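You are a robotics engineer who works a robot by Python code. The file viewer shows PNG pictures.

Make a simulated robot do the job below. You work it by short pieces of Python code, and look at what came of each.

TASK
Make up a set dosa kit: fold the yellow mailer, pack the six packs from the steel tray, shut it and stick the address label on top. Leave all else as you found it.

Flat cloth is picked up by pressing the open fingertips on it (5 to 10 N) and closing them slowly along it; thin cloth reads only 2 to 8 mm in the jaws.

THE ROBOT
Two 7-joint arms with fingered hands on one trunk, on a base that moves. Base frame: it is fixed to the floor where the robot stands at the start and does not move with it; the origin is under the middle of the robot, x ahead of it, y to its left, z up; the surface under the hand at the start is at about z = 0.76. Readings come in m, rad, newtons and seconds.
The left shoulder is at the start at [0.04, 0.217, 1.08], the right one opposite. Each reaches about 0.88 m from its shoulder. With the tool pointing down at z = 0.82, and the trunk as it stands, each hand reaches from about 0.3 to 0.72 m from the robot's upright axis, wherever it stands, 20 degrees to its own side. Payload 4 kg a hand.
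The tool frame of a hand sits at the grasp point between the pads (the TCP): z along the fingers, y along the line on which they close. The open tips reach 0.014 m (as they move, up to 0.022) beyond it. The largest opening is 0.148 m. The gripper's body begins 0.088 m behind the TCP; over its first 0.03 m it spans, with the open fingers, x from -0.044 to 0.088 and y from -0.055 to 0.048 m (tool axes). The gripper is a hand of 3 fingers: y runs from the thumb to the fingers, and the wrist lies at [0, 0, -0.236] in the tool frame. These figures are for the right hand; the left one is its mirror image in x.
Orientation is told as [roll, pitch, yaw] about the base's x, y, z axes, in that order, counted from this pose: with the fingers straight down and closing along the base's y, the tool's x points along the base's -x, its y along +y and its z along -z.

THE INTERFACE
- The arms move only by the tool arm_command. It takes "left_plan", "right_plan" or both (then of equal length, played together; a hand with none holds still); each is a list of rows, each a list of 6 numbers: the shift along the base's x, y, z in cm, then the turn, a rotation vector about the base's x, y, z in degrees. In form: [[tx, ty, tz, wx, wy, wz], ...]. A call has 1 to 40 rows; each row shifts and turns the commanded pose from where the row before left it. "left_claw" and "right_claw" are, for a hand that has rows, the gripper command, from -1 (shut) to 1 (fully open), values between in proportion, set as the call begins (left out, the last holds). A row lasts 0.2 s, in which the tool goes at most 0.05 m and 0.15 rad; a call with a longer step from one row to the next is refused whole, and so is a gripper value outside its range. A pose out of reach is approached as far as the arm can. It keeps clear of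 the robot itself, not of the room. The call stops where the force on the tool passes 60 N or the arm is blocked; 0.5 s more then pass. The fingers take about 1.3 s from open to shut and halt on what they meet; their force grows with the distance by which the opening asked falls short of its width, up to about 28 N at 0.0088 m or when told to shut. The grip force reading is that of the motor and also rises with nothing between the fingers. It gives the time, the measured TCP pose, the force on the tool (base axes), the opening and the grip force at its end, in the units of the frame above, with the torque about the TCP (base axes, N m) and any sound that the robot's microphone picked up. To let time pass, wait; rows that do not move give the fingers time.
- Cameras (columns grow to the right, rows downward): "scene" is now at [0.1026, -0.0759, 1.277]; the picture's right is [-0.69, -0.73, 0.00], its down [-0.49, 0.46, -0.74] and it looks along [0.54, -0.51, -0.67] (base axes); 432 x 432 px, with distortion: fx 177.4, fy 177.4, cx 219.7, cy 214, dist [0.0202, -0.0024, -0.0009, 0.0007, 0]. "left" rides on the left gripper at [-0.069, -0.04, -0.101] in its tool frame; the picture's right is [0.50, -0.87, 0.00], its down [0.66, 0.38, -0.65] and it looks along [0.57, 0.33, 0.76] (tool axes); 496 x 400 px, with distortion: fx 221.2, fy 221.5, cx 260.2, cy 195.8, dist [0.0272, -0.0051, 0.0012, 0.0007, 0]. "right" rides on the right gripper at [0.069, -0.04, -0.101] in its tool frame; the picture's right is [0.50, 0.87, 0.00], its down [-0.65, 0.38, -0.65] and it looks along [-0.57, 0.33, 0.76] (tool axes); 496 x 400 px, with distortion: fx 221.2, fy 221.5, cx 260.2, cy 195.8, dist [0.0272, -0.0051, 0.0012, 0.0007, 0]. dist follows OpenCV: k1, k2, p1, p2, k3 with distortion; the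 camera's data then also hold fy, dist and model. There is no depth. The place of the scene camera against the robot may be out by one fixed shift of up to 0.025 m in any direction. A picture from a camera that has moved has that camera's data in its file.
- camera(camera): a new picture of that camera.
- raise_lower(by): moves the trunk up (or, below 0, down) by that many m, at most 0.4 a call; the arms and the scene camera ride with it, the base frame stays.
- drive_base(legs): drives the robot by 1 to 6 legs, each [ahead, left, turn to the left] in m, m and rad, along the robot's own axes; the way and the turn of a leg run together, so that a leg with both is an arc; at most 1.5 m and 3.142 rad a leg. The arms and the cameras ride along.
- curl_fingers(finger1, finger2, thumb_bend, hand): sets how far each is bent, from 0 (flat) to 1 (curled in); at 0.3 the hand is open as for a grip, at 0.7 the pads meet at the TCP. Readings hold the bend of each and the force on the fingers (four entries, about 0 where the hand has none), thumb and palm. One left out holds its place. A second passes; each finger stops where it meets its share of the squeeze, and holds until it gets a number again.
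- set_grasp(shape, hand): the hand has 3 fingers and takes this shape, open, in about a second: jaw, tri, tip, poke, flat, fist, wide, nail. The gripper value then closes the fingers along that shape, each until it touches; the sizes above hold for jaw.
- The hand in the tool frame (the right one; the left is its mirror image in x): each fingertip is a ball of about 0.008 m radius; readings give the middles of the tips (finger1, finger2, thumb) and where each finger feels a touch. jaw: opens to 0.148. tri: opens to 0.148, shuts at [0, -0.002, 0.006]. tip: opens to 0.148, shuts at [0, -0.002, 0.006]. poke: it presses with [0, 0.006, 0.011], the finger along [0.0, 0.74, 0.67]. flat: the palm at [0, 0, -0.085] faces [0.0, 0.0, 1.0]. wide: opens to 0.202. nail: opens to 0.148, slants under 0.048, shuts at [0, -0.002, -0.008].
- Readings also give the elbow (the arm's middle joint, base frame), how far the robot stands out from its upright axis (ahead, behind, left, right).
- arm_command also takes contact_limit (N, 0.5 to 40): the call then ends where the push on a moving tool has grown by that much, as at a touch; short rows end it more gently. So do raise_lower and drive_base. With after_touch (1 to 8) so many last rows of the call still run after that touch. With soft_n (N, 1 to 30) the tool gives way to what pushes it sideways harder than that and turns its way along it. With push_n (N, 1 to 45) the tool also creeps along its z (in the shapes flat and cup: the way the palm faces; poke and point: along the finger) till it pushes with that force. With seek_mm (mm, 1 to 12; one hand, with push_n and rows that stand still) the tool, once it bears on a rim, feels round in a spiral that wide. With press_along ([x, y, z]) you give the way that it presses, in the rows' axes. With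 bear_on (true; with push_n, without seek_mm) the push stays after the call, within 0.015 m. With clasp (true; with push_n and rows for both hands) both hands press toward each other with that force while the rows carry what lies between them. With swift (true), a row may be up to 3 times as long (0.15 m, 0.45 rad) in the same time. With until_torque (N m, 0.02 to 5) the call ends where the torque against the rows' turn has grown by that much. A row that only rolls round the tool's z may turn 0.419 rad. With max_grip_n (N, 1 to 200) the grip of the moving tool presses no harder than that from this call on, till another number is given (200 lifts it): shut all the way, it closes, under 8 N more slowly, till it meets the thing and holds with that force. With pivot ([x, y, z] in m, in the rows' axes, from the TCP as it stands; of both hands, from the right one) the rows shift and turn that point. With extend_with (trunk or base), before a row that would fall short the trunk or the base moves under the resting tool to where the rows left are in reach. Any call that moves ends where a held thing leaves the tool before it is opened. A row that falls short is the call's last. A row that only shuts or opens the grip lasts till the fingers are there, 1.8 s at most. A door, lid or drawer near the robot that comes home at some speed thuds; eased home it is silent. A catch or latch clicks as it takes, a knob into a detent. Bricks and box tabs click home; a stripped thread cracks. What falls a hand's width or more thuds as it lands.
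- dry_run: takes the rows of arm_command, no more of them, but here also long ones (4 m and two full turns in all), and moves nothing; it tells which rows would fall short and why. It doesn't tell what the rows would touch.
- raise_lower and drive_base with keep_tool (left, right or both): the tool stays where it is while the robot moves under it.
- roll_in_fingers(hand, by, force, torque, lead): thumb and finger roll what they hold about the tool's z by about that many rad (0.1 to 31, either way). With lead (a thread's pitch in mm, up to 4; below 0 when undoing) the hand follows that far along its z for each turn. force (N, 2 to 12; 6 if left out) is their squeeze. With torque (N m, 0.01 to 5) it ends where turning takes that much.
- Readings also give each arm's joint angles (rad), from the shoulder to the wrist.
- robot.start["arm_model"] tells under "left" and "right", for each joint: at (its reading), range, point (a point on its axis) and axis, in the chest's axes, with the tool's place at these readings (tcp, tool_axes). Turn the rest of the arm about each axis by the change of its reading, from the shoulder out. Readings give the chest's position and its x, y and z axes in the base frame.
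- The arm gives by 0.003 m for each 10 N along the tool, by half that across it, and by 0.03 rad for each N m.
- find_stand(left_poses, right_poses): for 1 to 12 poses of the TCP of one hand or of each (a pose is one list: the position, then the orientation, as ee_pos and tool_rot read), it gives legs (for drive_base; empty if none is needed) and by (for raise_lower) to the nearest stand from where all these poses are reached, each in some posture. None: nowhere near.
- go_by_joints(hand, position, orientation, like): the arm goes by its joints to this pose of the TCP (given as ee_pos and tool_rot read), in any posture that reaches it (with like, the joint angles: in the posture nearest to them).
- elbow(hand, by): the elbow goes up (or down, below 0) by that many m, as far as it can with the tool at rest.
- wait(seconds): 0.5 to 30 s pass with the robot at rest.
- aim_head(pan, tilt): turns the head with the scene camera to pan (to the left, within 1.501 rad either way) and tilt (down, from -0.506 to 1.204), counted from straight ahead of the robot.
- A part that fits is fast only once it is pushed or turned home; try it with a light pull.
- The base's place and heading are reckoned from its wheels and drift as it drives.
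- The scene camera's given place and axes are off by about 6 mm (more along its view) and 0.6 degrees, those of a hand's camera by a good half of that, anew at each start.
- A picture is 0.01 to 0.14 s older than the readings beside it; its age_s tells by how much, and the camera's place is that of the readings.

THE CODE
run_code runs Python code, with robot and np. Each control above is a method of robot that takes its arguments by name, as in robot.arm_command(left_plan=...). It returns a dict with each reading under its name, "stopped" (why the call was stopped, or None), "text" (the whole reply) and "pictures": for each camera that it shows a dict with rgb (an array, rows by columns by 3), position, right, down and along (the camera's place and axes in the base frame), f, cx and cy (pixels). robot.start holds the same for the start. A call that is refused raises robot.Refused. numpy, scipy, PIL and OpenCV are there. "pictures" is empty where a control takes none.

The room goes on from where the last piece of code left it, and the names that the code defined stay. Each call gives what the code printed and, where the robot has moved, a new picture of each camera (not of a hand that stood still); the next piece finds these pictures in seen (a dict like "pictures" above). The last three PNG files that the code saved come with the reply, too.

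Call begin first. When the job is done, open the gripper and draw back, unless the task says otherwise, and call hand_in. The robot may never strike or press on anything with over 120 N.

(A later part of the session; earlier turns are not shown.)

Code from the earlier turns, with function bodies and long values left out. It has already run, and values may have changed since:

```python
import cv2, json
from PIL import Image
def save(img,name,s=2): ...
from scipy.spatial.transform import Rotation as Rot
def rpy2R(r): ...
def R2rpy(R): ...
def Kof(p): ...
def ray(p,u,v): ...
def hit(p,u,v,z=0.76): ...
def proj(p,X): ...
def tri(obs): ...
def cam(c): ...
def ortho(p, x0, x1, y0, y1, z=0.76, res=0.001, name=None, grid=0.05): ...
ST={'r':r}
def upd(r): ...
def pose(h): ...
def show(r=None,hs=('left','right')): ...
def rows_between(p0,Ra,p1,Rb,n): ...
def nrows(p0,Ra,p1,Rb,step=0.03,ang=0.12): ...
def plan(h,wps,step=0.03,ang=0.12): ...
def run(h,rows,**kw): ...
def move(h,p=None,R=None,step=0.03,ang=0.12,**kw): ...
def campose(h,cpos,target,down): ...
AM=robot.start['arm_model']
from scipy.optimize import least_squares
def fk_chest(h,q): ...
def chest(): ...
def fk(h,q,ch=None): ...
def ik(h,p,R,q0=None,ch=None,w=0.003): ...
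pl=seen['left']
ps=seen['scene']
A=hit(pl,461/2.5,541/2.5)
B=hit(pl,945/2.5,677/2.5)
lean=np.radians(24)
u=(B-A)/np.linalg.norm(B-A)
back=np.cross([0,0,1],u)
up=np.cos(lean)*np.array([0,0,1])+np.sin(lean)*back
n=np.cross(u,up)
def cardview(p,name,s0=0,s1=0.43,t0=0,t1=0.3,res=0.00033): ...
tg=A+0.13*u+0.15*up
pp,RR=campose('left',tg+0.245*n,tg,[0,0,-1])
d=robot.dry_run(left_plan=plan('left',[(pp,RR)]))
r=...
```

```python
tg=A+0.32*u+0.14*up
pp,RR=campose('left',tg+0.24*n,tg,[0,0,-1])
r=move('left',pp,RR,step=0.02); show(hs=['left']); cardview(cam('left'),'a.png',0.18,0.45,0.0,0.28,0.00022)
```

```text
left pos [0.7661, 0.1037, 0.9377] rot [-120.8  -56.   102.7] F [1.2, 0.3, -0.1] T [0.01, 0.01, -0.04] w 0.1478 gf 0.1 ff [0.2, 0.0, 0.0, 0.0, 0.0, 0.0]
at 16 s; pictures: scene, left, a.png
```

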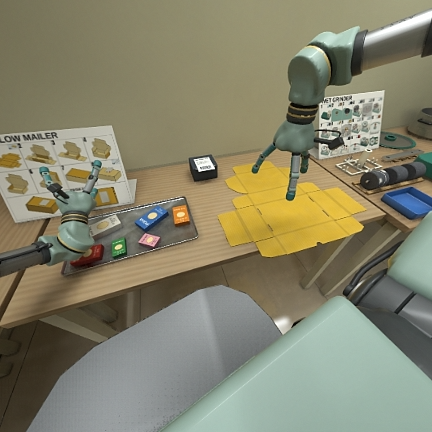

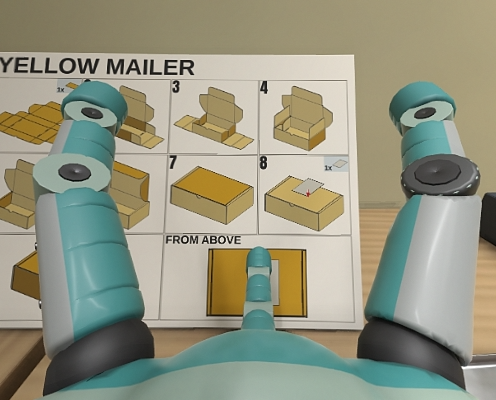

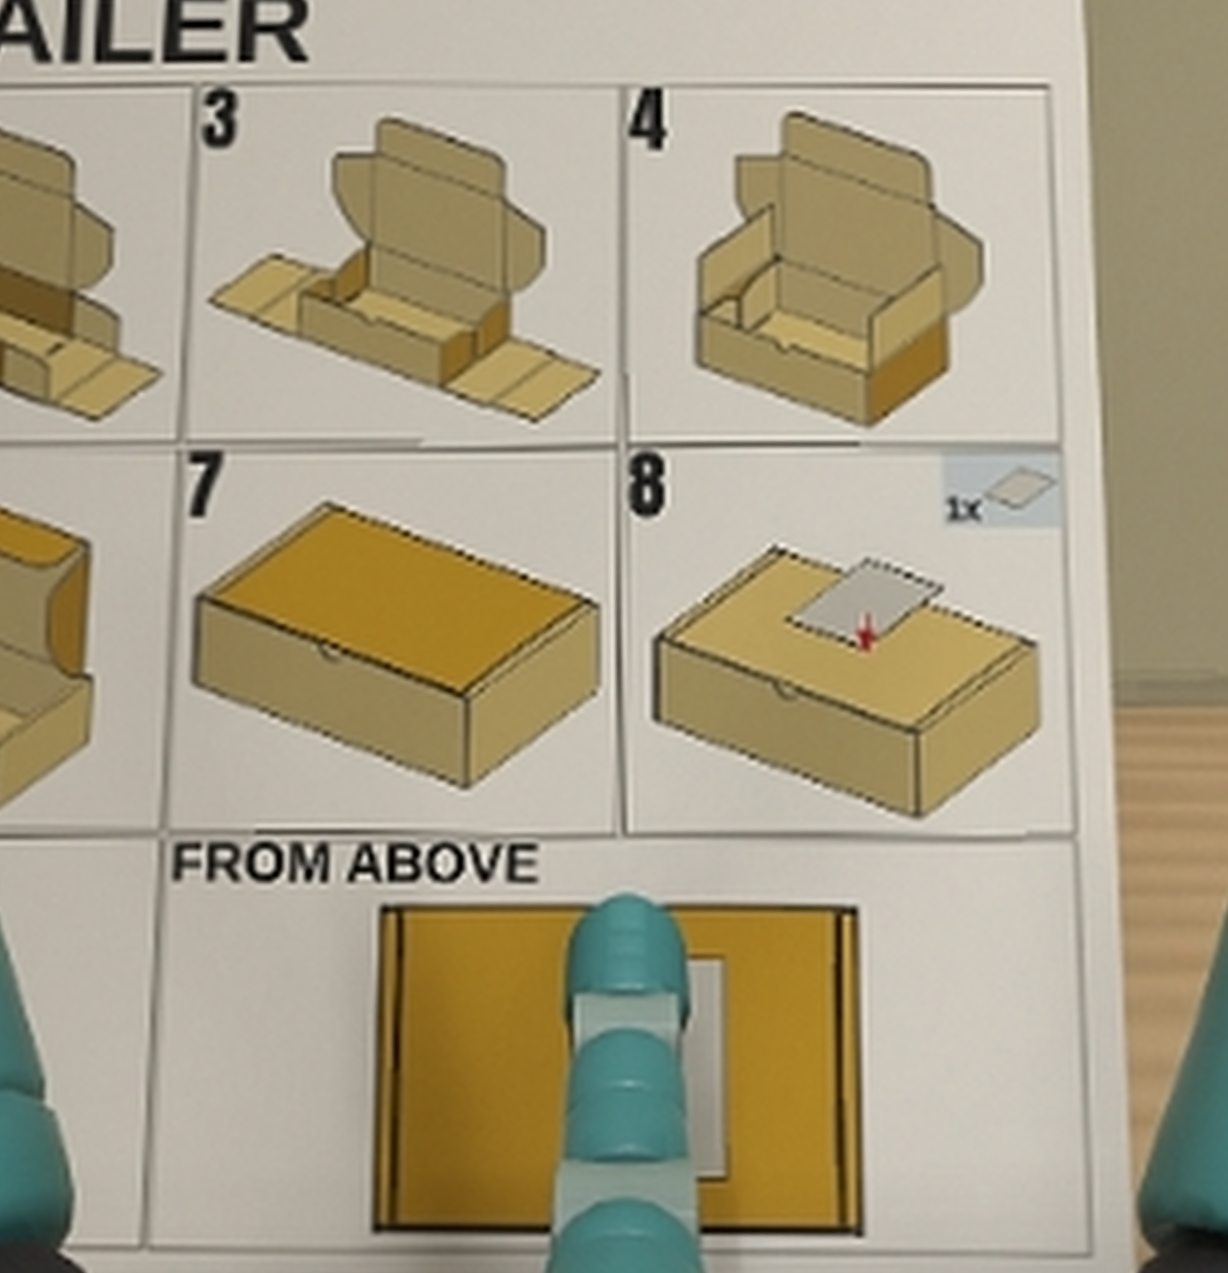

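```python
r=move('left',[0.55,0.2,1.05]); show(hs=['left'])
r=upd(robot.aim_head(pan=-1.5,tilt=0.9)); save(cam('scene')['rgb'],'a.png',2)
r=upd(robot.aim_head(pan=1.5,tilt=0.9)); save(cam('scene')['rgb'],'b.png',2)
r=upd(robot.aim_head(pan=-1.5,tilt=0.2)); save(cam('scene')['rgb'],'c.png',2)
```

```text
left pos [0.5509, 0.1997, 1.0503] rot [-120.7  -56.   102.6] F [0.6, -0.2, -0.2] T [0.04, 0.03, 0.0] w 0.1478 gf 0.1 ff [0.0, 0.0, 0.0, 0.0, 0.1, 0.1]
at 26 s; pictures: scene, left, a.png, b.png, c.png
```

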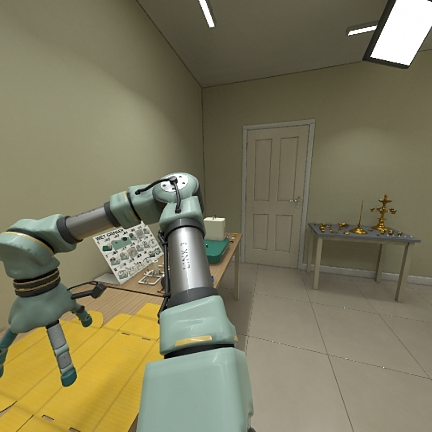

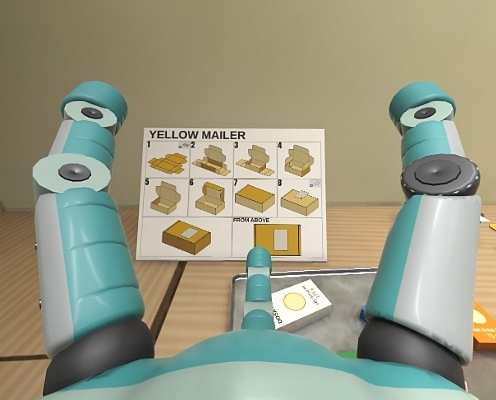

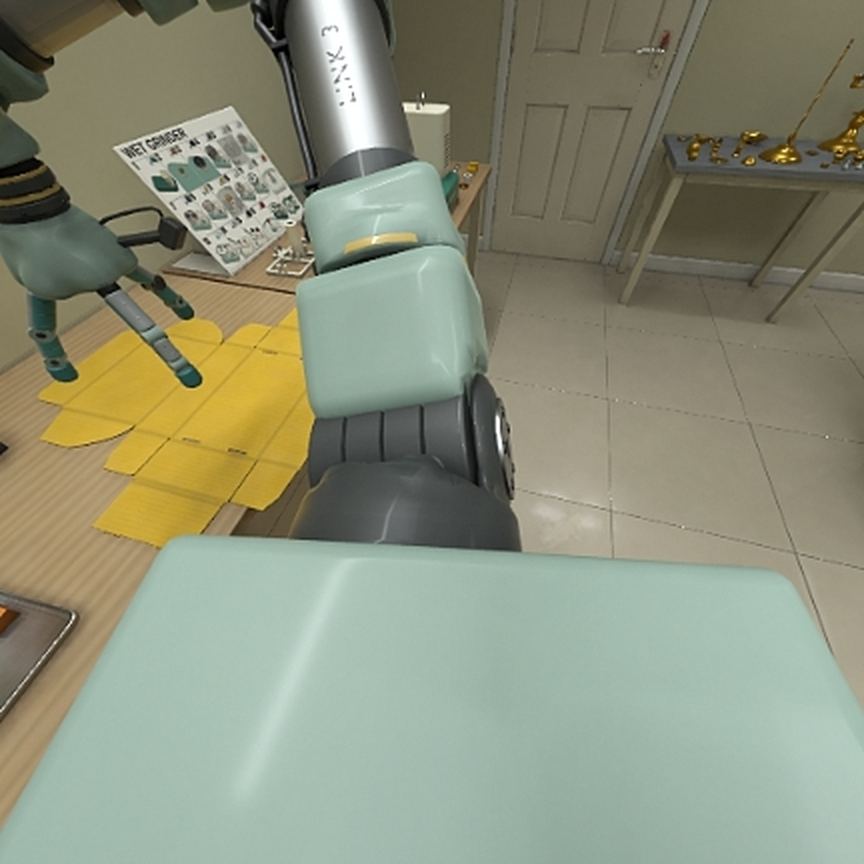

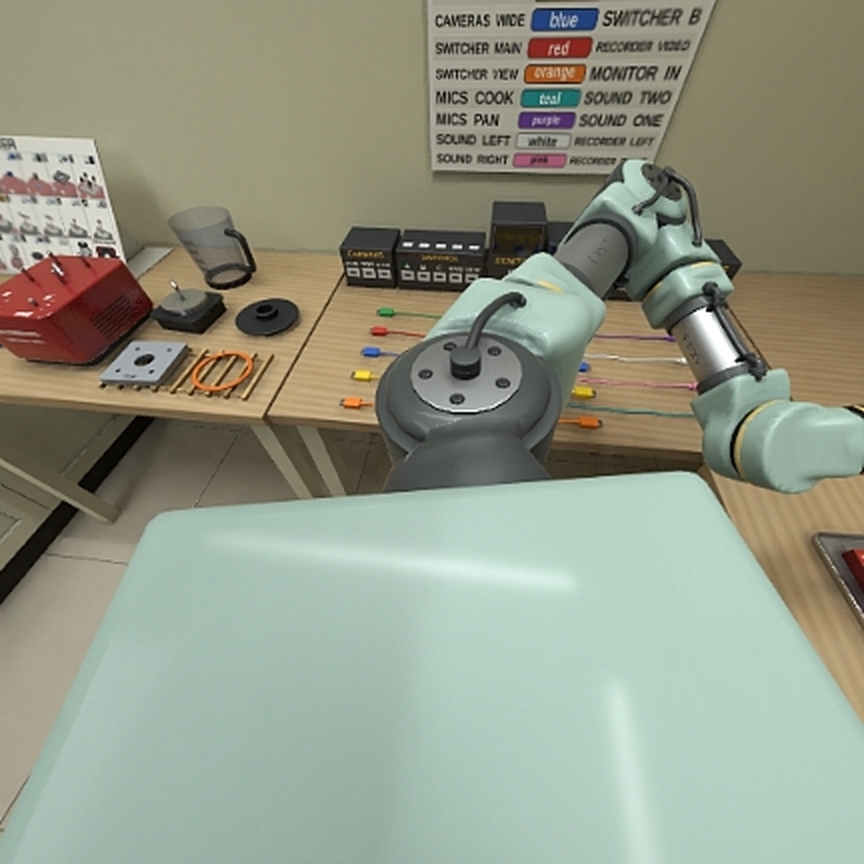

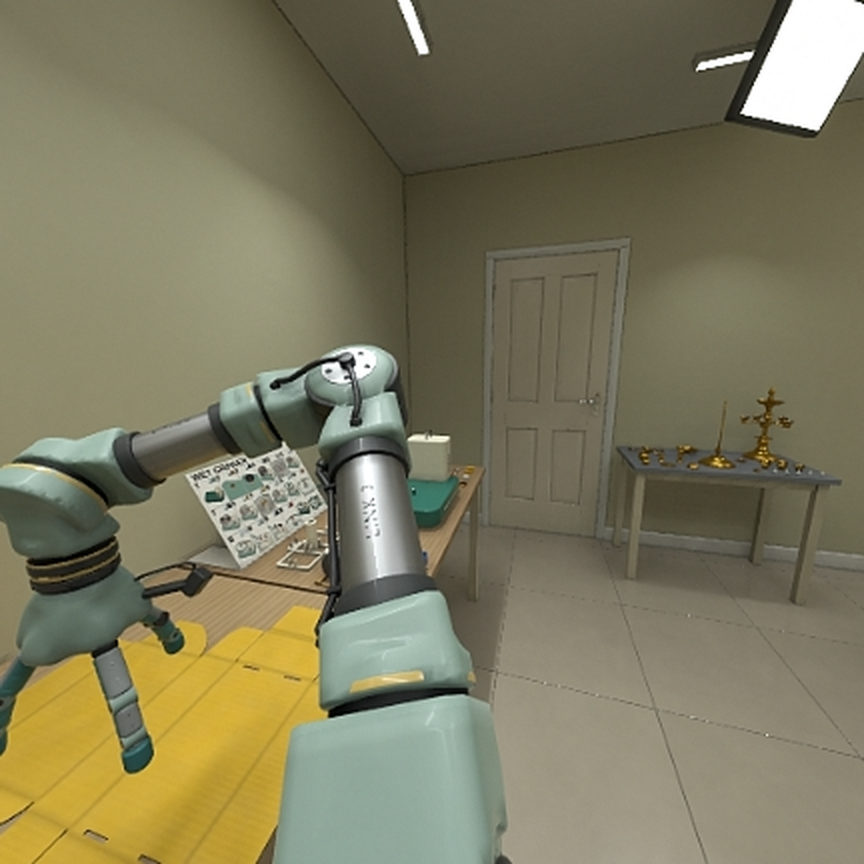

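```python
r=move('right',[0.42,-0.3,1.05]); 
r=upd(robot.aim_head(pan=0,tilt=0.9))
r=upd(robot.drive_base(legs=[[-0.07,-0.457,0.0],[0,0,-0.192]])); show(); print(r['robot x, y, heading'],r['stands out'])
q=np.array(r['right_joint angles']); print(q)
for sg in ([1,1,-1,1,-1,-1,1],[1,1,-1,1,-1,-1,-1],[1,1,-1,1,-1,1,-1],[1,1,-1,1,-1,1,1]):
    print(sg,fk_chest('left',q*sg)[0],fk_chest('left',q*sg)[1].round(2).tolist())
print(fk_chest('right',q)[:2])
```

```text
left pos [0.5063, -0.3694, 1.0505] rot [-120.7  -55.9   91.6] F [0.5, 0.3, 0.6] T [0.01, -0.01, 0.0] w 0.1478 gf 0.1 ff [0.0, 0.1, 0.0, 0.0, 0.0, 0.1]
right pos [0.282, -0.8347, 1.0517] rot [  0.1   0.1 -10.9] F [0.0, -0.3, 0.2] T [-0.04, -0.01, 0.01] w 0.148 gf 0.0 ff [0.0, 0.1, 0.0, 0.0, 0.0, 0.0]
[-0.0712, -0.4611, -0.185] [0.589, 0.276, 0.581, 0.53]
[-0.433  2.405  0.595  1.864 -1.346  1.635  1.73 ]
[1, 1, -1, 1, -1, -1, 1] [ 0.27841725  0.78793326 -0.01895011] [[-0.22, 0.96, -0.15], [0.05, 0.17, 0.98], [0.97, 0.21, -0.09]]
[1, 1, -1, 1, -1, -1, -1] [ 0.27840124  0.78791419 -0.01913351] [[-0.09, -0.98, -0.15], [-0.1, -0.14, 0.98], [-0.99, 0.1, -0.09]]
[1, 1, -1, 1, -1, 1, -1] [0.53033579 0.47512674 0.04930397] [[-0.2, -0.34, 0.92], [0.03, -0.94, -0.34], [0.98, -0.04, 0.2]]
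[1, 1, -1, 1, -1, 1, 1] [0.53037308 0.47512053 0.04912279] [[0.09, 0.39, 0.92], [-0.32, 0.88, -0.34], [-0.94, -0.27, 0.2]]
(array([ 0.41089573, -0.29842741, -0.02347772]), array([[-1.00000873e+00,  9.43179085e-04,  5.53339853e-03],
       [ 9.58360146e-04,  1.00000239e+00, -2.98857077e-04],
       [-5.53366670e-03, -2.93635275e-04, -1.00001203e+00]]))
at 34 s; pictures: scene, right, left
```

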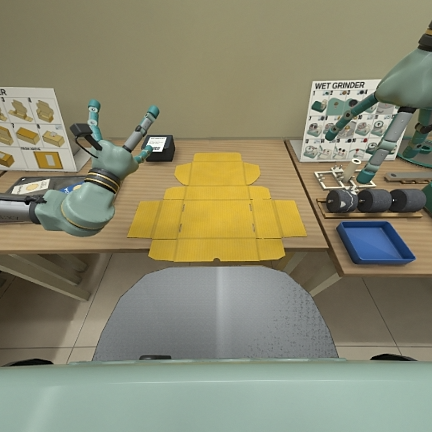

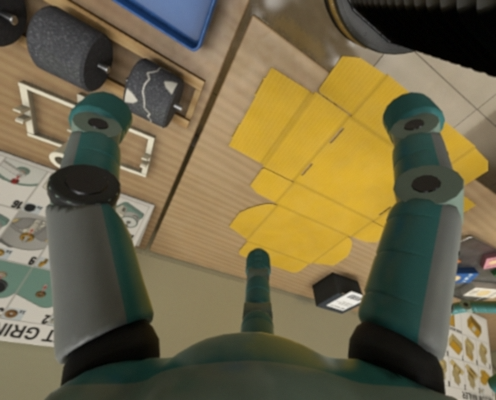

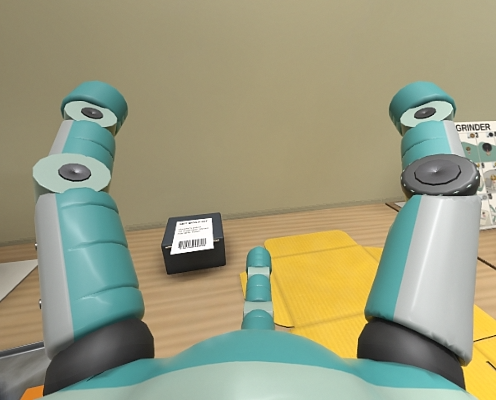

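```python
import itertools
My=np.diag([1,-1,1.]); Mx=np.diag([-1,1,1.])
pr,Rr,ptsr=fk_chest('right',q)
best=[]
for sg in itertools.product([1,-1],repeat=7):
    pl_,Rl,ptsl=fk_chest('left',q*np.array(sg)); best.append((np.linalg.norm(pl_-My@pr)+np.linalg.norm(ptsl-ptsr@My),np.linalg.norm(Rl-My@Rr@Mx),sg))
best.sort(); print(best[:4])
for h in('left','right'):
    a,b,c=fk_chest(h,np.zeros(7)); print(h,a.round(3),b.round(2),c.round(3))
```

```text
[(np.float64(0.016755163015801162), np.float64(0.005403812127546559), (1, 1, 1, 1, 1, 1, 1)), (np.float64(0.01680573056683756), np.float64(2.792715190382913), (1, 1, 1, 1, 1, 1, -1)), (np.float64(0.3772739151636951), np.float64(2.4111291446656447), (1, 1, 1, 1, -1, -1, -1)), (np.float64(0.3773780350791245), np.float64(2.4935503655912257), (1, 1, 1, 1, -1, -1, 1))]
left [ 0.039  0.217 -0.878] [[-0.  1.  0.]
 [ 1.  0. -0.]
 [-0.  0. -1.]] [[ 0.036  0.148  0.001]
 [ 0.036  0.219  0.001]
 [ 0.036  0.218 -0.109]
 [ 0.067  0.218 -0.365]
 [ 0.038  0.218 -0.454]
 [ 0.038  0.217 -0.642]
 [ 0.038  0.217 -0.697]]
right [ 0.039 -0.216 -0.877] [[ 0.  1.  0.]
 [ 1. -0. -0.]
 [-0.  0. -1.]] [[ 0.036 -0.144  0.001]
 [ 0.036 -0.215  0.001]
 [ 0.036 -0.215 -0.108]
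 [ 0.067 -0.215 -0.364]
 [ 0.037 -0.215 -0.453]
 [ 0.038 -0.216 -0.642]
 [ 0.038 -0.216 -0.697]]
at 34 s; pictures: none, as the robot has not moved
```

```python
def Rz(a): return Rot.from_euler('z',a,degrees=True).as_matrix()
def Ry(a): return Rot.from_euler('y',a,degrees=True).as_matrix()
def Rx(a): return Rot.from_euler('x',a,degrees=True).as_matrix()
pL,RL,_=fk('left',q); RL=Rot.from_matrix(RL).as_matrix(); print(pL,np.degrees(R2rpy(RL)))
r=upd(robot.go_by_joints(hand='left',position=list(pL),orientation=list(R2rpy(RL)),like=list(map(float,q)))); show(); print(r['left_joint angles'])
WF={'o':np.array([0.42,-0.55,0.76]),'R':Rz(-11)}
def W2B(p): return WF['o']+np.array(p,float)@WF['R'].T
def B2W(p): return (np.array(p,float)-WF['o'])@WF['R']
def Wpic(p):
    q=dict(p); q['position']=B2W(p['position'])
    for k in('right','down','along'): q[k]=WF['R'].T@np.array(p[k])
    return q
def wcam(c): return Wpic(cam(c))
ps=wcam('scene'); ortho(ps,-0.22,0.55,-0.4,0.4,z=0.002,res=0.0007,name='a.png')
```

```text
[ 0.39043998 -0.24207859  1.05307623] [2.51249400e-01 1.06275470e-01 1.69269341e+02]
left pos [0.3909, -0.2405, 1.0534] rot [  0.5   0.2 169.3] F [0.5, 0.4, 0.9] T [0.01, 0.03, 0.01] w 0.1478 gf 0.0 ff [0.0, 0.0, 0.1, 0.0, 0.0, 0.0]
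right pos [0.282, -0.8354, 1.0512] rot [  0.1   0.1 -10.9] F [0.4, -1.0, -0.3] T [0.0, 0.0, 0.03] w 0.148 gf 0.1 ff [0.1, 0.0, 0.1, 0.1, 0.1, 0.1]
[-0.396, 2.414, 0.546, 1.876, -1.312, 1.602, 1.721]
at 40 s; pictures: scene, left, a.png
```

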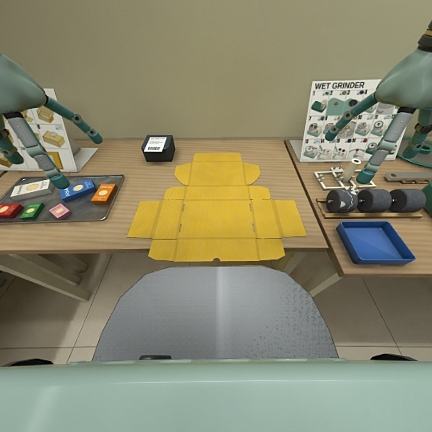

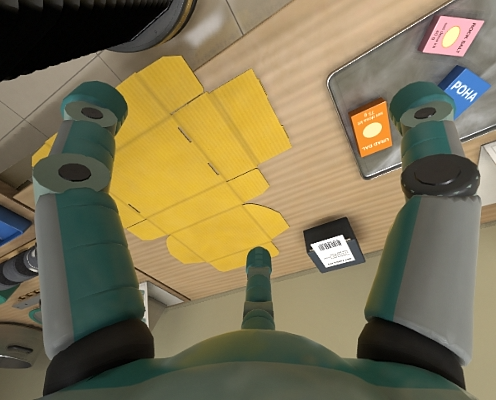

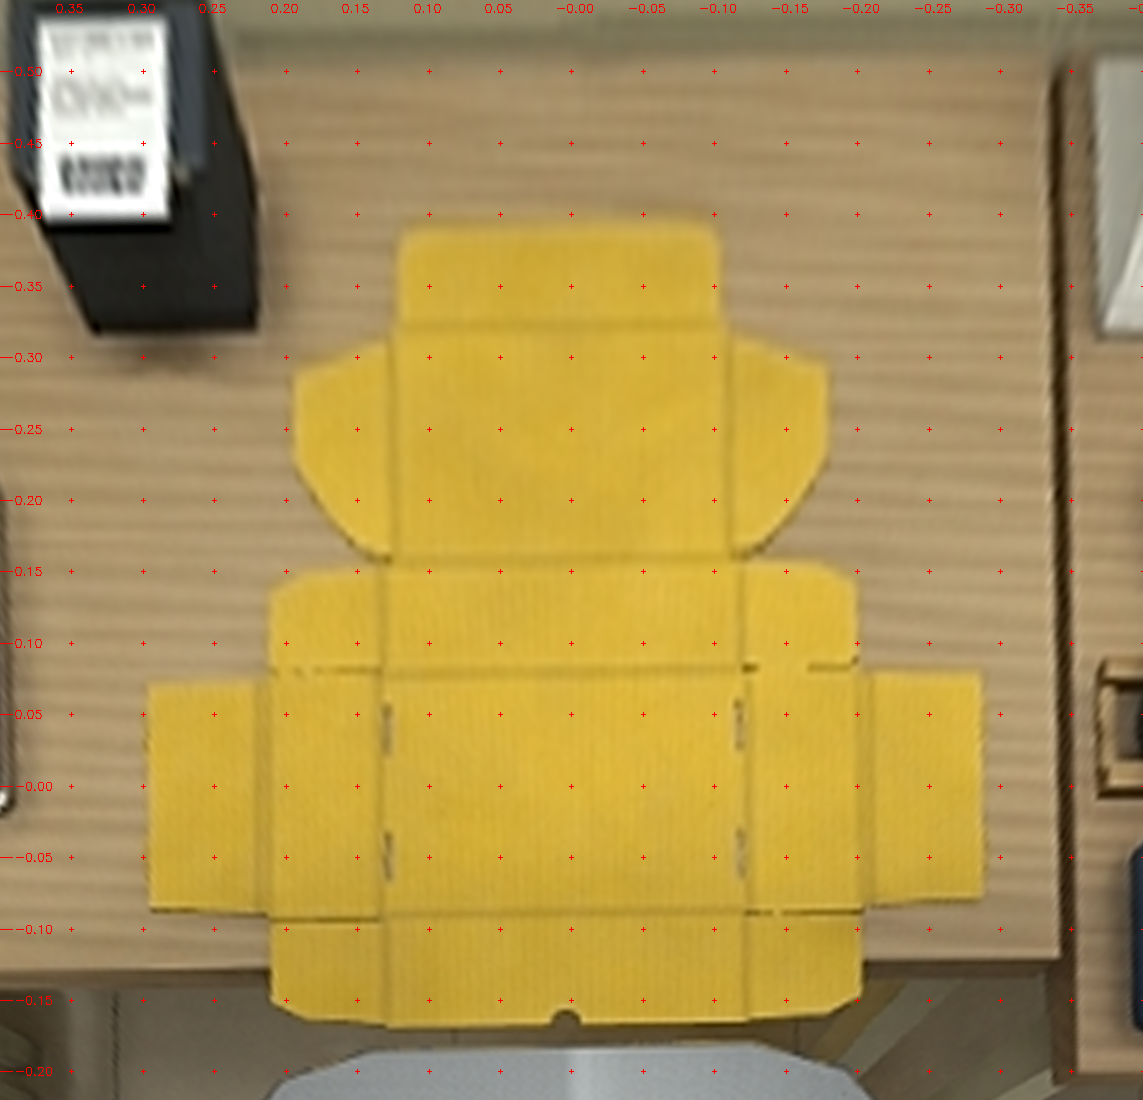

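```python
FT={}
for b in (0,0.1,0.2,0.3,0.4,0.5,0.6,0.7):
    r=upd(robot.curl_fingers(hand='left',finger1=b,finger2=b,thumb_bend=b)); FT[b]=r['left_fingertips']; print(b,r['left_bend'],r['left_fingertips'])
for b in (0.7,0.8,0.9,1.0):
    r=upd(robot.curl_fingers(hand='left',finger1=0.3,finger2=0.3,thumb_bend=b)); print(b,r['left_bend'],r['left_fingertips'],r['left_finger forces'])
ims=[]
r=upd(robot.aim_head(pan=0.6,tilt=0.5))
for sh in ('poke','flat','fist','wide','nail','jaw'):
    r=upd(robot.set_grasp(hand='left',shape=sh)); print(sh,r['left_bend'],r['left_fingertips'])
    ims.append(cam('scene')['rgb'][100:340,100:340])
save(np.vstack([np.hstack(ims[:3]),np.hstack(ims[3:])]),'a.png',2)
```

```text
0 [0.01, 0.01, 0.0] [[-0.097, 0.0562, -0.0138], [0.0973, 0.0557, -0.0146], [0.0003, -0.1124, -0.0144]]
0.1 [0.09, 0.09, 0.05] [[-0.0911, 0.0519, -0.007], [0.0906, 0.0525, -0.007], [-0.0002, -0.1043, -0.0074]]
0.2 [0.2, 0.19, 0.1] [[-0.0806, 0.047, -0.0003], [0.0822, 0.0471, -0.0007], [-0.0006, -0.0926, -0.0002]]
0.3 [0.3, 0.3, 0.28] [[-0.0723, 0.0414, 0.0051], [0.071, 0.0411, 0.006], [0.0004, -0.0819, 0.0059]]
0.4 [0.4, 0.4, 0.37] [[-0.0554, 0.0326, 0.0068], [0.0557, 0.0316, 0.0055], [-0.0001, -0.0678, 0.006]]
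0.5 [0.5, 0.5, 0.5] [[-0.0394, 0.0234, 0.0061], [0.0401, 0.0228, 0.0058], [0.0001, -0.0464, 0.0059]]
0.6 [0.6, 0.6, 0.6] [[-0.0231, 0.0138, 0.0054], [0.0232, 0.0135, 0.0057], [0.0003, -0.0269, 0.006]]
0.7 [0.69, 0.69, 0.7] [[-0.0084, 0.0043, 0.0059], [0.0083, 0.0048, 0.0055], [-0.0002, -0.0081, 0.0059]]
0.7 [0.32, 0.32, 0.7] [[-0.0673, 0.0393, 0.0085], [0.0669, 0.0387, 0.0071], [-0.0002, -0.0081, 0.0059]] [0.1, 0.1, 0.0, 0.0, 0.0, 0.0]
0.8 [0.3, 0.3, 0.8] [[-0.0713, 0.0411, 0.006], [0.071, 0.0405, 0.0056], [0.0001, 0.0087, -0.0062]] [0.1, 0.1, 0.0, 0.0, 0.0, 0.0]
0.9 [0.3, 0.3, 0.94] [[-0.0713, 0.0411, 0.006], [0.071, 0.0405, 0.0056], [-0.0005, 0.0214, -0.0247]] [0.0, 0.1, 0.1, 0.1, 0.0, 0.0]
1.0 [0.3, 0.3, 1.0] [[-0.0713, 0.0411, 0.006], [0.071, 0.0405, 0.0056], [0.0001, 0.0269, -0.0426]] [0.1, 0.0, 0.1, 0.1, 0.1, 0.1]
poke [0.78, 0.78, 0.92] [[-0.0149, 0.0089, -0.0298], [0.0155, 0.0077, -0.0308], [0.0001, 0.0022, 0.005]]
flat [0.61, 0.61, 0.8] [[-0.0129, 0.013, 0.0134], [0.0155, 0.008, 0.014], [0.0003, 0.0319, -0.0092]]
fist [0.87, 0.98, 1.0] [[0.016, -0.0102, -0.0173], [-0.0148, -0.0204, -0.0399], [-0.0001, 0.0359, -0.0384]]
wide [0.24, 0.27, 0.11] [[-0.0785, 0.0434, 0.0025], [0.0773, 0.0391, 0.0036], [0.0004, -0.0954, -0.0033]]
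nail [0.29, 0.29, 0.15] [[-0.0715, 0.0406, 0.0063], [0.0715, 0.0414, 0.006], [-0.0002, -0.0819, 0.0054]]
jaw [0.3, 0.3, 0.3] [[-0.0713, 0.0407, 0.0051], [0.0709, 0.0413, 0.0061], [-0.0002, -0.0819, 0.0054]]
at 60 s; pictures: scene, a.png
```

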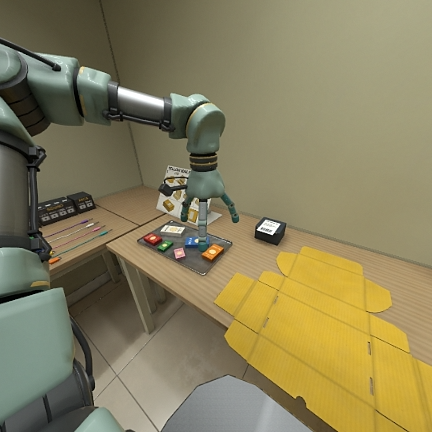

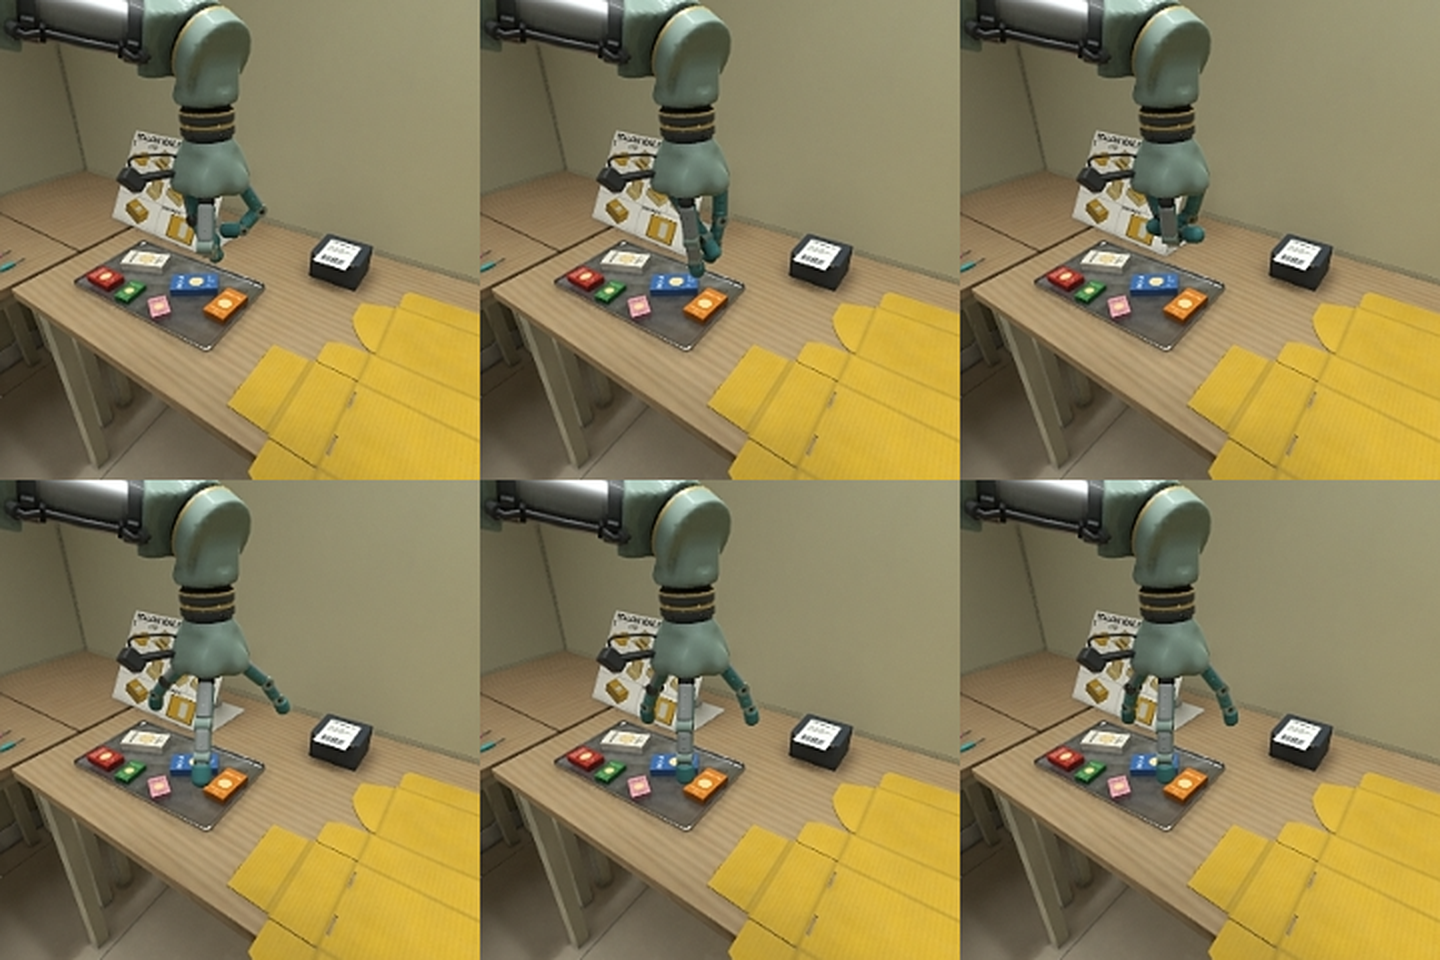

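```python
def unit(v): v=np.array(v,float); return v/np.linalg.norm(v)
def ori(z,thumb):
    z=unit(z); y=-np.array(thumb,float); y=unit(y-z*(y@z)); return np.stack([np.cross(y,z),y,z],1)
def wpose(h):
    p,R=pose(h); return B2W(p),WF['R'].T@R
def tips(h):
    p,R=wpose(h); return p+np.array(ST['r'][h+'_fingertips'])@R.T
def wplan(h,wps,step=0.03,ang=0.12):
    return plan(h,[(None if p is None else W2B(p),None if R is None else WF['R']@R) for p,R in wps],step,ang)
def wshow(hs=('left','right'),r=None):
    r=r or ST['r']
    if r.get('stopped'): print('STOPPED:',r['stopped'])
    for h in hs:
        p,R=wpose(h)
        print(h,'W',(p*1000).round(1),'z',R[:,2].round(2),'th',(-R[:,1]).round(2),'F',(WF['R'].T@np.array(r[h+'_contact_force'])).round(1),'w',r[h+'_grip_width'],'ff',r[h+'_finger forces'][:5],'q',np.round(r[h+'_joint angles'],2).tolist())
    known=set(robot.start.keys())
    for k in r:
        if k not in known: print('  ',k,':',r[k])
def wmove(h,p=None,R=None,step=0.03,ang=0.12,**kw):
    return run(h,wplan(h,[(p,R)],step,ang),**kw)
def wpath(h,wps,step=0.03,ang=0.12,**kw):
    return run(h,wplan(h,wps,step,ang),**kw)
def claw(h,v,n=1,**kw):
    return upd(robot.arm_command(**{h+'_plan':[[0]*6]*n,h+'_claw':v},**kw))
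DN=[0,0,-1]
r=upd(robot.aim_head(pan=0.0,tilt=0.8))
r=wmove('left',[0.15,0.30,0.06],ori(DN,[0,1,0]),left_claw=-1); wshow(['left'])
r=wmove('left',[0.15,0.30,0.0],step=0.002,contact_limit=3); wshow(['left']); print(tips('left')); print(r['text'])
```

```text
left W [ 90.9 297.9 117.8] z [ 0.  0. -1.] th [-0.  1. -0.] F [-0.6  0.4  0. ] w 0.0952 ff [0.1, 0.1, 0.0, 0.1, 0.0] q [-1.15, 2.56, 0.83, 1.26, -1.49, 1.47, 1.6]
   left hand out of reach, approached as far as the arm can : row 10 (row 10: joint 1, 2 at its end (1 is at the shoulder); short by 0.027 m and 0.0 rad)
   left joints allow a turn about the tool's z of : [4.538, -1.396]
left W [ 92.2 300.5 107.5] z [ 0.01 -0.   -1.  ] th [-0.  1. -0.] F [ 0.6 -0.2  1. ] w 0.0 ff [0.0, 0.1, 0.1, 0.1, 0.0] q [-1.16, 2.55, 0.83, 1.27, -1.49, 1.44, 1.62]
   left hand out of reach, approached as far as the arm can : row 4 (row 4: joint 1, 2 at its end (1 is at the shoulder); short by 0.004 m and 0.0 rad)
   left joints allow a turn about the tool's z of : [4.538, -1.396]
[[0.087608   0.29809301 0.10186123]
 [0.098214   0.29800709 0.10125676]
 [0.09230054 0.30659906 0.10139505]]
time_s: 67.9
left_ee_pos: [0.5678, -0.2726, 0.8675]
left_tool_rot: [0.001, 0.009, 2.951]
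left_contact_force: [0.6, -0.3, 1.0]
left_torque: [-0.01, 0.0, 0.0]
left_grip_width: 0.0
left_gripper_force: 28.2
left_shape: jaw
left_bend: [0.71, 0.7, 0.7]
left_finger forces: [0.0, 0.1, 0.1, 0.1, 0.0, 0.0]
left_fingertips: [[-0.0046, 0.0024, 0.0056], [0.006, 0.0025, 0.0063], [0.0001, -0.0061, 0.0061]]
left_joint angles: [-1.162, 2.548, 0.831, 1.271, -1.492, 1.44, 1.618]
left_elbow: [0.3343, -0.1312, 1.1846]
left hand out of reach, approached as far as the arm can: row 4 (row 4: joint 1, 2 at its end (1 is at the shoulder); short by 0.004 m and 0.0 rad)
right_ee_pos: [0.282, -0.8355, 1.0512]
right_tool_rot: [0.002, 0.002, -0.19]
right_contact_force: [1.1, -0.1, 0.1]
right_torque: [0.01, 0.0, 0.02]
right_grip_width: 0.148
right_gripper_force: 0.0
right_shape: jaw
right_bend: [0.3, 0.3, 0.3]
right_finger forces: [0.0, 0.0, 0.0, 0.1, 0.0, 0.0]
right_fingertips: [[0.0707, 0.0408, 0.0064], [-0.0714, 0.041, 0.006], [-0.001, -0.0825, 0.0054]]
right_joint angles: [-0.431, 2.403, 0.595, 1.868, -1.347, 1.635, 1.731]
right_elbow: [0.0183, -0.9375, 1.3258]
left joints allow a turn about the tool's z of: [4.538, -1.396]
trunk travel left (down, up): [-0.25, 0.256]
robot x, y, heading: [-0.0712, -0.4611, -0.185]
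stands out: [0.645, 0.276, 0.482, 0.531]
chest position: [-0.0699, -0.4646, 1.0806]
chest axes: [[0.9824, -0.1868, -0.0043], [0.1868, 0.9824, 0.0001], [0.0042, -0.0009, 1.0]]
head pan, tilt: [0.002, 0.798]
at 68 s; pictures: scene, left
```

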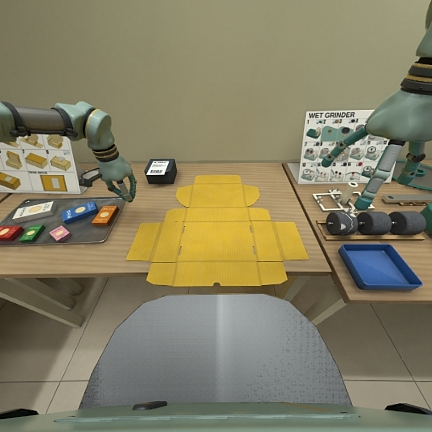

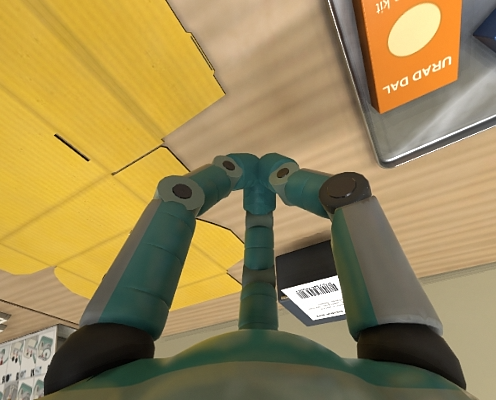

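```python
RG=np.array(AM['left']['range']); MID=RG.mean(1); HALF=(RG[:,1]-RG[:,0])/2
def margin(q): return np.minimum(q-RG[:,0],RG[:,1]-q)
def ikm(h,pW,RW,q0,dz=0,wm=0.01):
    c,C=chest(); ch=(c+[0,0,dz],C); p=W2B(pW); R=WF['R']@RW
    def f(q):
        a,A_,_=fk(h,q,ch); return np.r_[a-p,0.3*Rot.from_matrix(A_@R.T).as_rotvec(),wm*((q-MID)/HALF)**3]
    s=least_squares(f,np.clip(q0,RG[:,0]+0.03,RG[:,1]-0.03),bounds=(RG[:,0]+0.02,RG[:,1]-0.02),max_nfev=60)
    return s.x,np.linalg.norm(s.fun[:6]),B2W(fk(h,s.x,ch)[2])
def iks(h,pW,RW,dz=0,n=12,seed=0):
    rs=np.random.RandomState(seed); out=[]
    for i in range(n):
        q,e,pts=ikm(h,pW,RW,MID+HALF*rs.uniform(-0.8,0.8,7),dz)
        if e<0.004 and not any(np.abs(q-o[1]).max()<0.3 for o in out): out.append((margin(q).min(),q,pts[3]))
    out.sort(key=lambda o:-o[0]); return out
import time
t=time.time()
for dz in (0,0.15):
  for pW,th in (([0,0.1,0.03],[0,1,0]),([0,0.1,0.03],[-1,0,0]),([0,0.1,0.03],[1,0,0]),([0.15,0.3,0.02],[0,1,0])):
    print(dz,pW,th)
    for m,q_,el in iks('left',pW,ori(DN,th),dz): print('   ',round(m,2),q_.round(2),el.round(2))
print(time.time()-t)
```

```text
0 [0, 0.1, 0.03] [0, 1, 0]
    0.82 [ 1.47  0.47 -1.6   1.68  2.05 -1.83  0.22] [-0.13  0.35  0.29]
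    0.72 [ 1.56  0.46 -1.74  1.68 -2.11  1.68  2.28] [-0.12  0.35  0.31]
0 [0, 0.1, 0.03] [-1, 0, 0]
    0.82 [ 1.49  0.47 -1.63  1.68  2.05 -1.79  1.77] [-0.12  0.35  0.29]
    0.64 [ 1.68  0.43 -1.91  1.68 -1.94  1.5  -2.36] [-0.12  0.34  0.35]
0 [0, 0.1, 0.03] [1, 0, 0]
    0.82 [ 1.46  0.47 -1.59  1.68  2.05 -1.84 -1.35] [-0.13  0.35  0.28]
    0.73 [ 1.62  0.45 -1.83  1.68 -2.02  1.59  0.75] [-0.12  0.34  0.33]
0 [0.15, 0.3, 0.02] [0, 1, 0]
    0.7 [ 1.53  0.45 -1.77  0.74 -1.94  1.67  1.34] [-0.12  0.34  0.3 ]
    0.7 [ 1.34  0.43 -1.15  0.74  1.84 -1.98 -0.68] [-0.13  0.34  0.25]
    0.36 [ 1.21 -0.04  0.61  0.73  0.22 -2.28 -1.12] [-0.11  0.21  0.21]
    0.27 [ 1.31 -0.13  1.06  0.73  1.4   2.07  0.37] [-0.11  0.19  0.24]
0.15 [0, 0.1, 0.03] [0, 1, 0]
    0.81 [ 1.08  0.41 -1.45  1.49  1.67 -1.75  0.04] [-0.16  0.33  0.31]
    0.6 [ 1.27  0.4  -1.76  1.49 -2.26  1.48  2.29] [-0.13  0.33  0.36]
    0.23 [ 0.58  0.04 -0.44  1.49  2.34  2.63  0.95] [-0.24  0.21  0.18]
0.15 [0, 0.1, 0.03] [-1, 0, 0]
    0.81 [ 1.08  0.41 -1.46  1.49  1.67 -1.75  1.61] [-0.15  0.33  0.31]
    0.59 [ 1.39  0.37 -1.97  1.49 -2.08  1.29 -2.32] [-0.12  0.32  0.4 ]
    0.15 [ 0.53 -0.08 -0.25  1.49  2.04  2.71  2.26] [-0.25  0.17  0.17]
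0.15 [0, 0.1, 0.03] [1, 0, 0]
    0.81 [ 1.08  0.41 -1.44  1.49  1.67 -1.76 -1.53] [-0.16  0.33  0.31]
    0.69 [ 1.34  0.39 -1.88  1.49 -2.16  1.38  0.78] [-0.13  0.32  0.38]
    0.23 [ 0.58  0.05 -0.44  1.49  2.35  2.63 -0.62] [-0.24  0.21  0.18]
0.15 [0.15, 0.3, 0.02] [0, 1, 0]
17.62851047515869
at 68 s; pictures: none, as the robot has not moved
```

```python
QA=np.array([1.47,0.47,-1.6,1.68,2.05,-1.83,0.22])
def gj(h,pW,RW,like):
    q,e,_=ikm(h,pW,RW,like); print('ik',q.round(2),round(e,4))
    return upd(robot.go_by_joints(hand=h,position=list(map(float,W2B(pW))),orientation=list(map(float,R2rpy(WF['R']@RW))),like=list(map(float,q))))
r=wmove('left',[-0.03,0.25,0.28]); wshow(['left'])
try:
    r=gj('left',[-0.03,0.22,0.28],ori(DN,[0,1,0]),QA); wshow(['left'])
except robot.Refused as e: print('refused',e)
```

```text
left W [-29.7 249.6 280.2] z [ 0.01 -0.   -1.  ] th [-0.  1. -0.] F [-0.4  0.6 -0.4] w 0.0 ff [0.0, 0.0, 0.0, 0.0, 0.1] q [-0.67, 2.48, 0.82, 1.71, -1.44, 1.69, 1.79]
   left joints allow a turn about the tool's z of : [4.712, -1.222]
ik [ 2.14  0.71 -1.79  1.7   2.71 -2.07  0.09] 0.0005
left W [-29.2 220.9 280.5] z [-0. -0. -1.] th [-0.  1. -0.] F [ 0.1 -0.8  0.4] w 0.0 ff [0.0, 0.0, 0.0, 0.1, 0.0] q [2.15, 0.73, -1.79, 1.71, 2.72, -2.07, 0.09]
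at 81 s; pictures: scene, left
```

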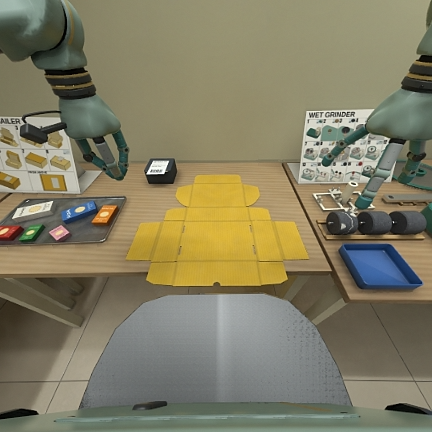

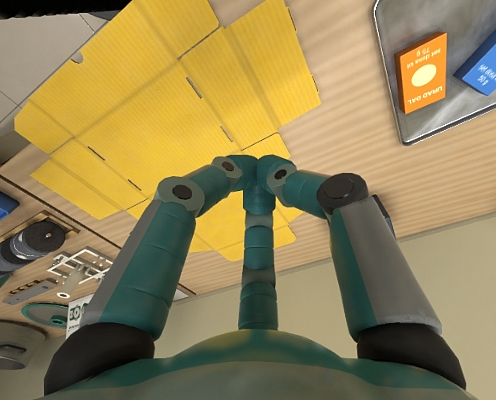

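```python
r=wmove('left',[0.12,0.31,0.05]); wshow(['left'])
r=wmove('left',[0.12,0.31,0.0],step=0.002,contact_limit=3); wshow(['left']); print(tips('left'))
r=wmove('left',[0.0,0.27,0.2])
r=wmove('right',[-0.05,-0.17,0.3],right_claw=-1); wshow(['right'])
try:
    r=gj('right',[-0.03,-0.17,0.28],ori(DN,[0,-1,0]),QA); wshow(['right'])
except robot.Refused as e: print('refused',e)
```

```text
left W [119.2 309.1  50.8] z [-0. -0. -1.] th [-0.  1. -0.] F [-0.2 -0.6  0.4] w 0.0 ff [0.0, 0.0, 0.1, 0.0, 0.0] q [1.54, 0.62, -1.62, 1.06, 2.15, -1.81, -0.57]
   left joints allow a turn about the tool's z of : [2.618, -3.84]
STOPPED: stopped in row 20 (left hand): the force on the tool changed by as much as was asked; the commanded pose now lies on the row's line, as far along as the tool got
left W [119.4 308.7  15.5] z [ 0. -0. -1.] th [-0.  1. -0.] F [-0.6 -0.1  0.9] w 0.0 ff [0.0, 0.0, 0.0, 0.0, 0.0] q [1.47, 0.62, -1.6, 1.04, 2.09, -1.74, -0.61]
   left joints allow a turn about the tool's z of : [2.443, -4.014]
   stopped in row 20 (left hand) : the force on the tool changed by as much as was asked; the commanded pose now lies on the row's line, as far along as the tool got
[[0.11481127 0.30622003 0.00990505]
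 [0.12541218 0.3061426  0.00921605]
 [0.11899279 0.3138312  0.01017885]]
right W [ -50.7 -170.2  300.5] z [-0. -0. -1.] th [ 0. -1. -0.] F [ 0.4 -0.2 -0.4] w 0.1161 ff [0.1, 0.0, 0.1, 0.0, 0.0] q [-0.85, 2.56, 1.23, 1.75, -1.59, 1.9, 2.02]
   right joints allow a turn about the tool's z of : [1.047, -4.887]
ik [ 2.11  0.59 -1.74  1.69  2.71 -2.03  0.19] 0.0005
refused it found no way there; nothing moved
at 92 s; pictures: scene, right, left
```

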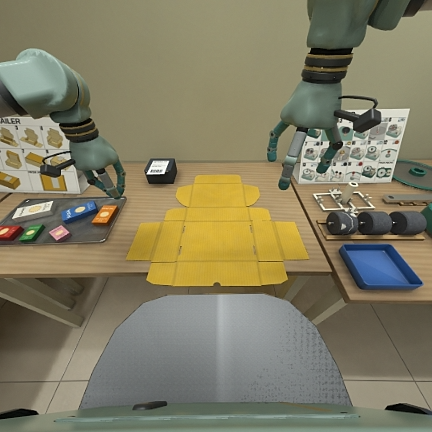

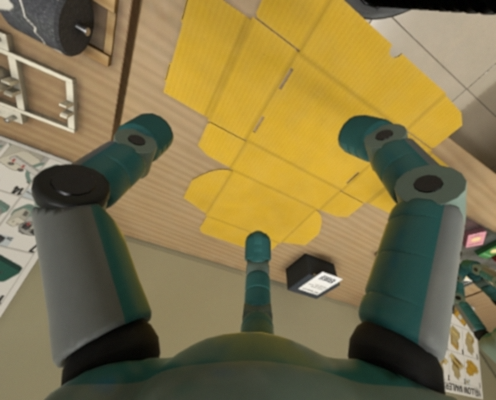

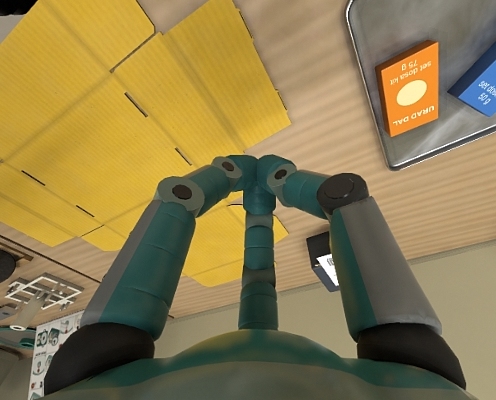

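```python
r=wmove('right',[-0.03,-0.25,0.28]); wshow(['right'])
try:
    r=gj('right',[-0.03,-0.22,0.28],ori(DN,[0,-1,0]),QA); wshow(['right'])
except robot.Refused as e: print('refused',e)
```

```text
right W [ -30.4 -251.3  280.6] z [-0.  0. -1.] th [ 0. -1. -0.] F [-0.2  0.1 -0.4] w 0.0021 ff [0.1, 0.0, 0.0, 0.0, 0.1] q [-0.84, 2.41, 1.12, 1.72, -1.66, 1.91, 1.82]
   right joints allow a turn about the tool's z of : [1.222, -4.712]
ik [ 2.13  0.7  -1.78  1.7   2.71 -2.06  0.11] 0.0005
refused it found no way there; nothing moved
at 95 s; pictures: scene, right
```

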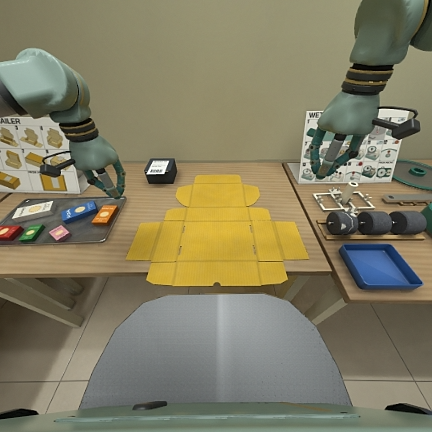

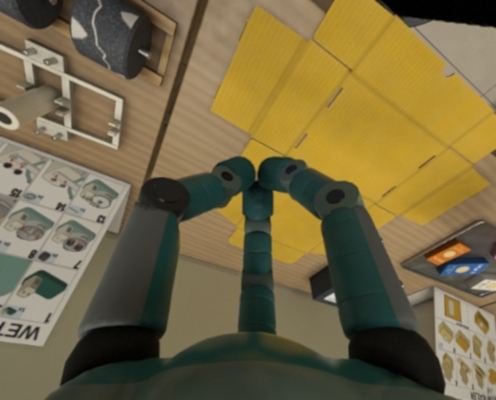

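```python
r=wmove('right',[-0.03,-0.15,0.28]); 
r=upd(robot.elbow(hand='right',by=-0.12)); wshow(['right']); print(B2W(r['right_elbow']))
for pW in ([-0.03,-0.15,0.28],[-0.03,-0.1,0.2],[0.0,-0.15,0.3]):
    try:
        r=gj('right',pW,ori(DN,[0,-1,0]),QA); wshow(['right']); break
    except robot.Refused as e: print('refused',e)
```

```text
right W [ -30.  -162.8  280.1] z [-0.  0. -1.] th [ 0. -1. -0.] F [-0.5 -0.9  0.3] w 0.0002 ff [0.0, 0.0, 0.1, 0.0, 0.1] q [-1.15, 2.56, 1.6, 1.71, -1.97, 2.22, 1.95]
   right hand out of reach, approached as far as the arm can : row 1
[-0.16586593 -0.40030341  0.4512    ]
ik [ 2.1   0.55 -1.72  1.69  2.7  -2.02  0.23] 0.0005
refused it found no way there; nothing moved
ik [ 1.91  0.47 -1.67  1.76  2.48 -1.9   0.32] 0.0003
refused it found no way there; nothing moved
ik [ 2.1   0.5  -1.72  1.52  2.75 -2.1   0.17] 0.0005
refused it found no way there; nothing moved
at 97 s; pictures: scene, right
```

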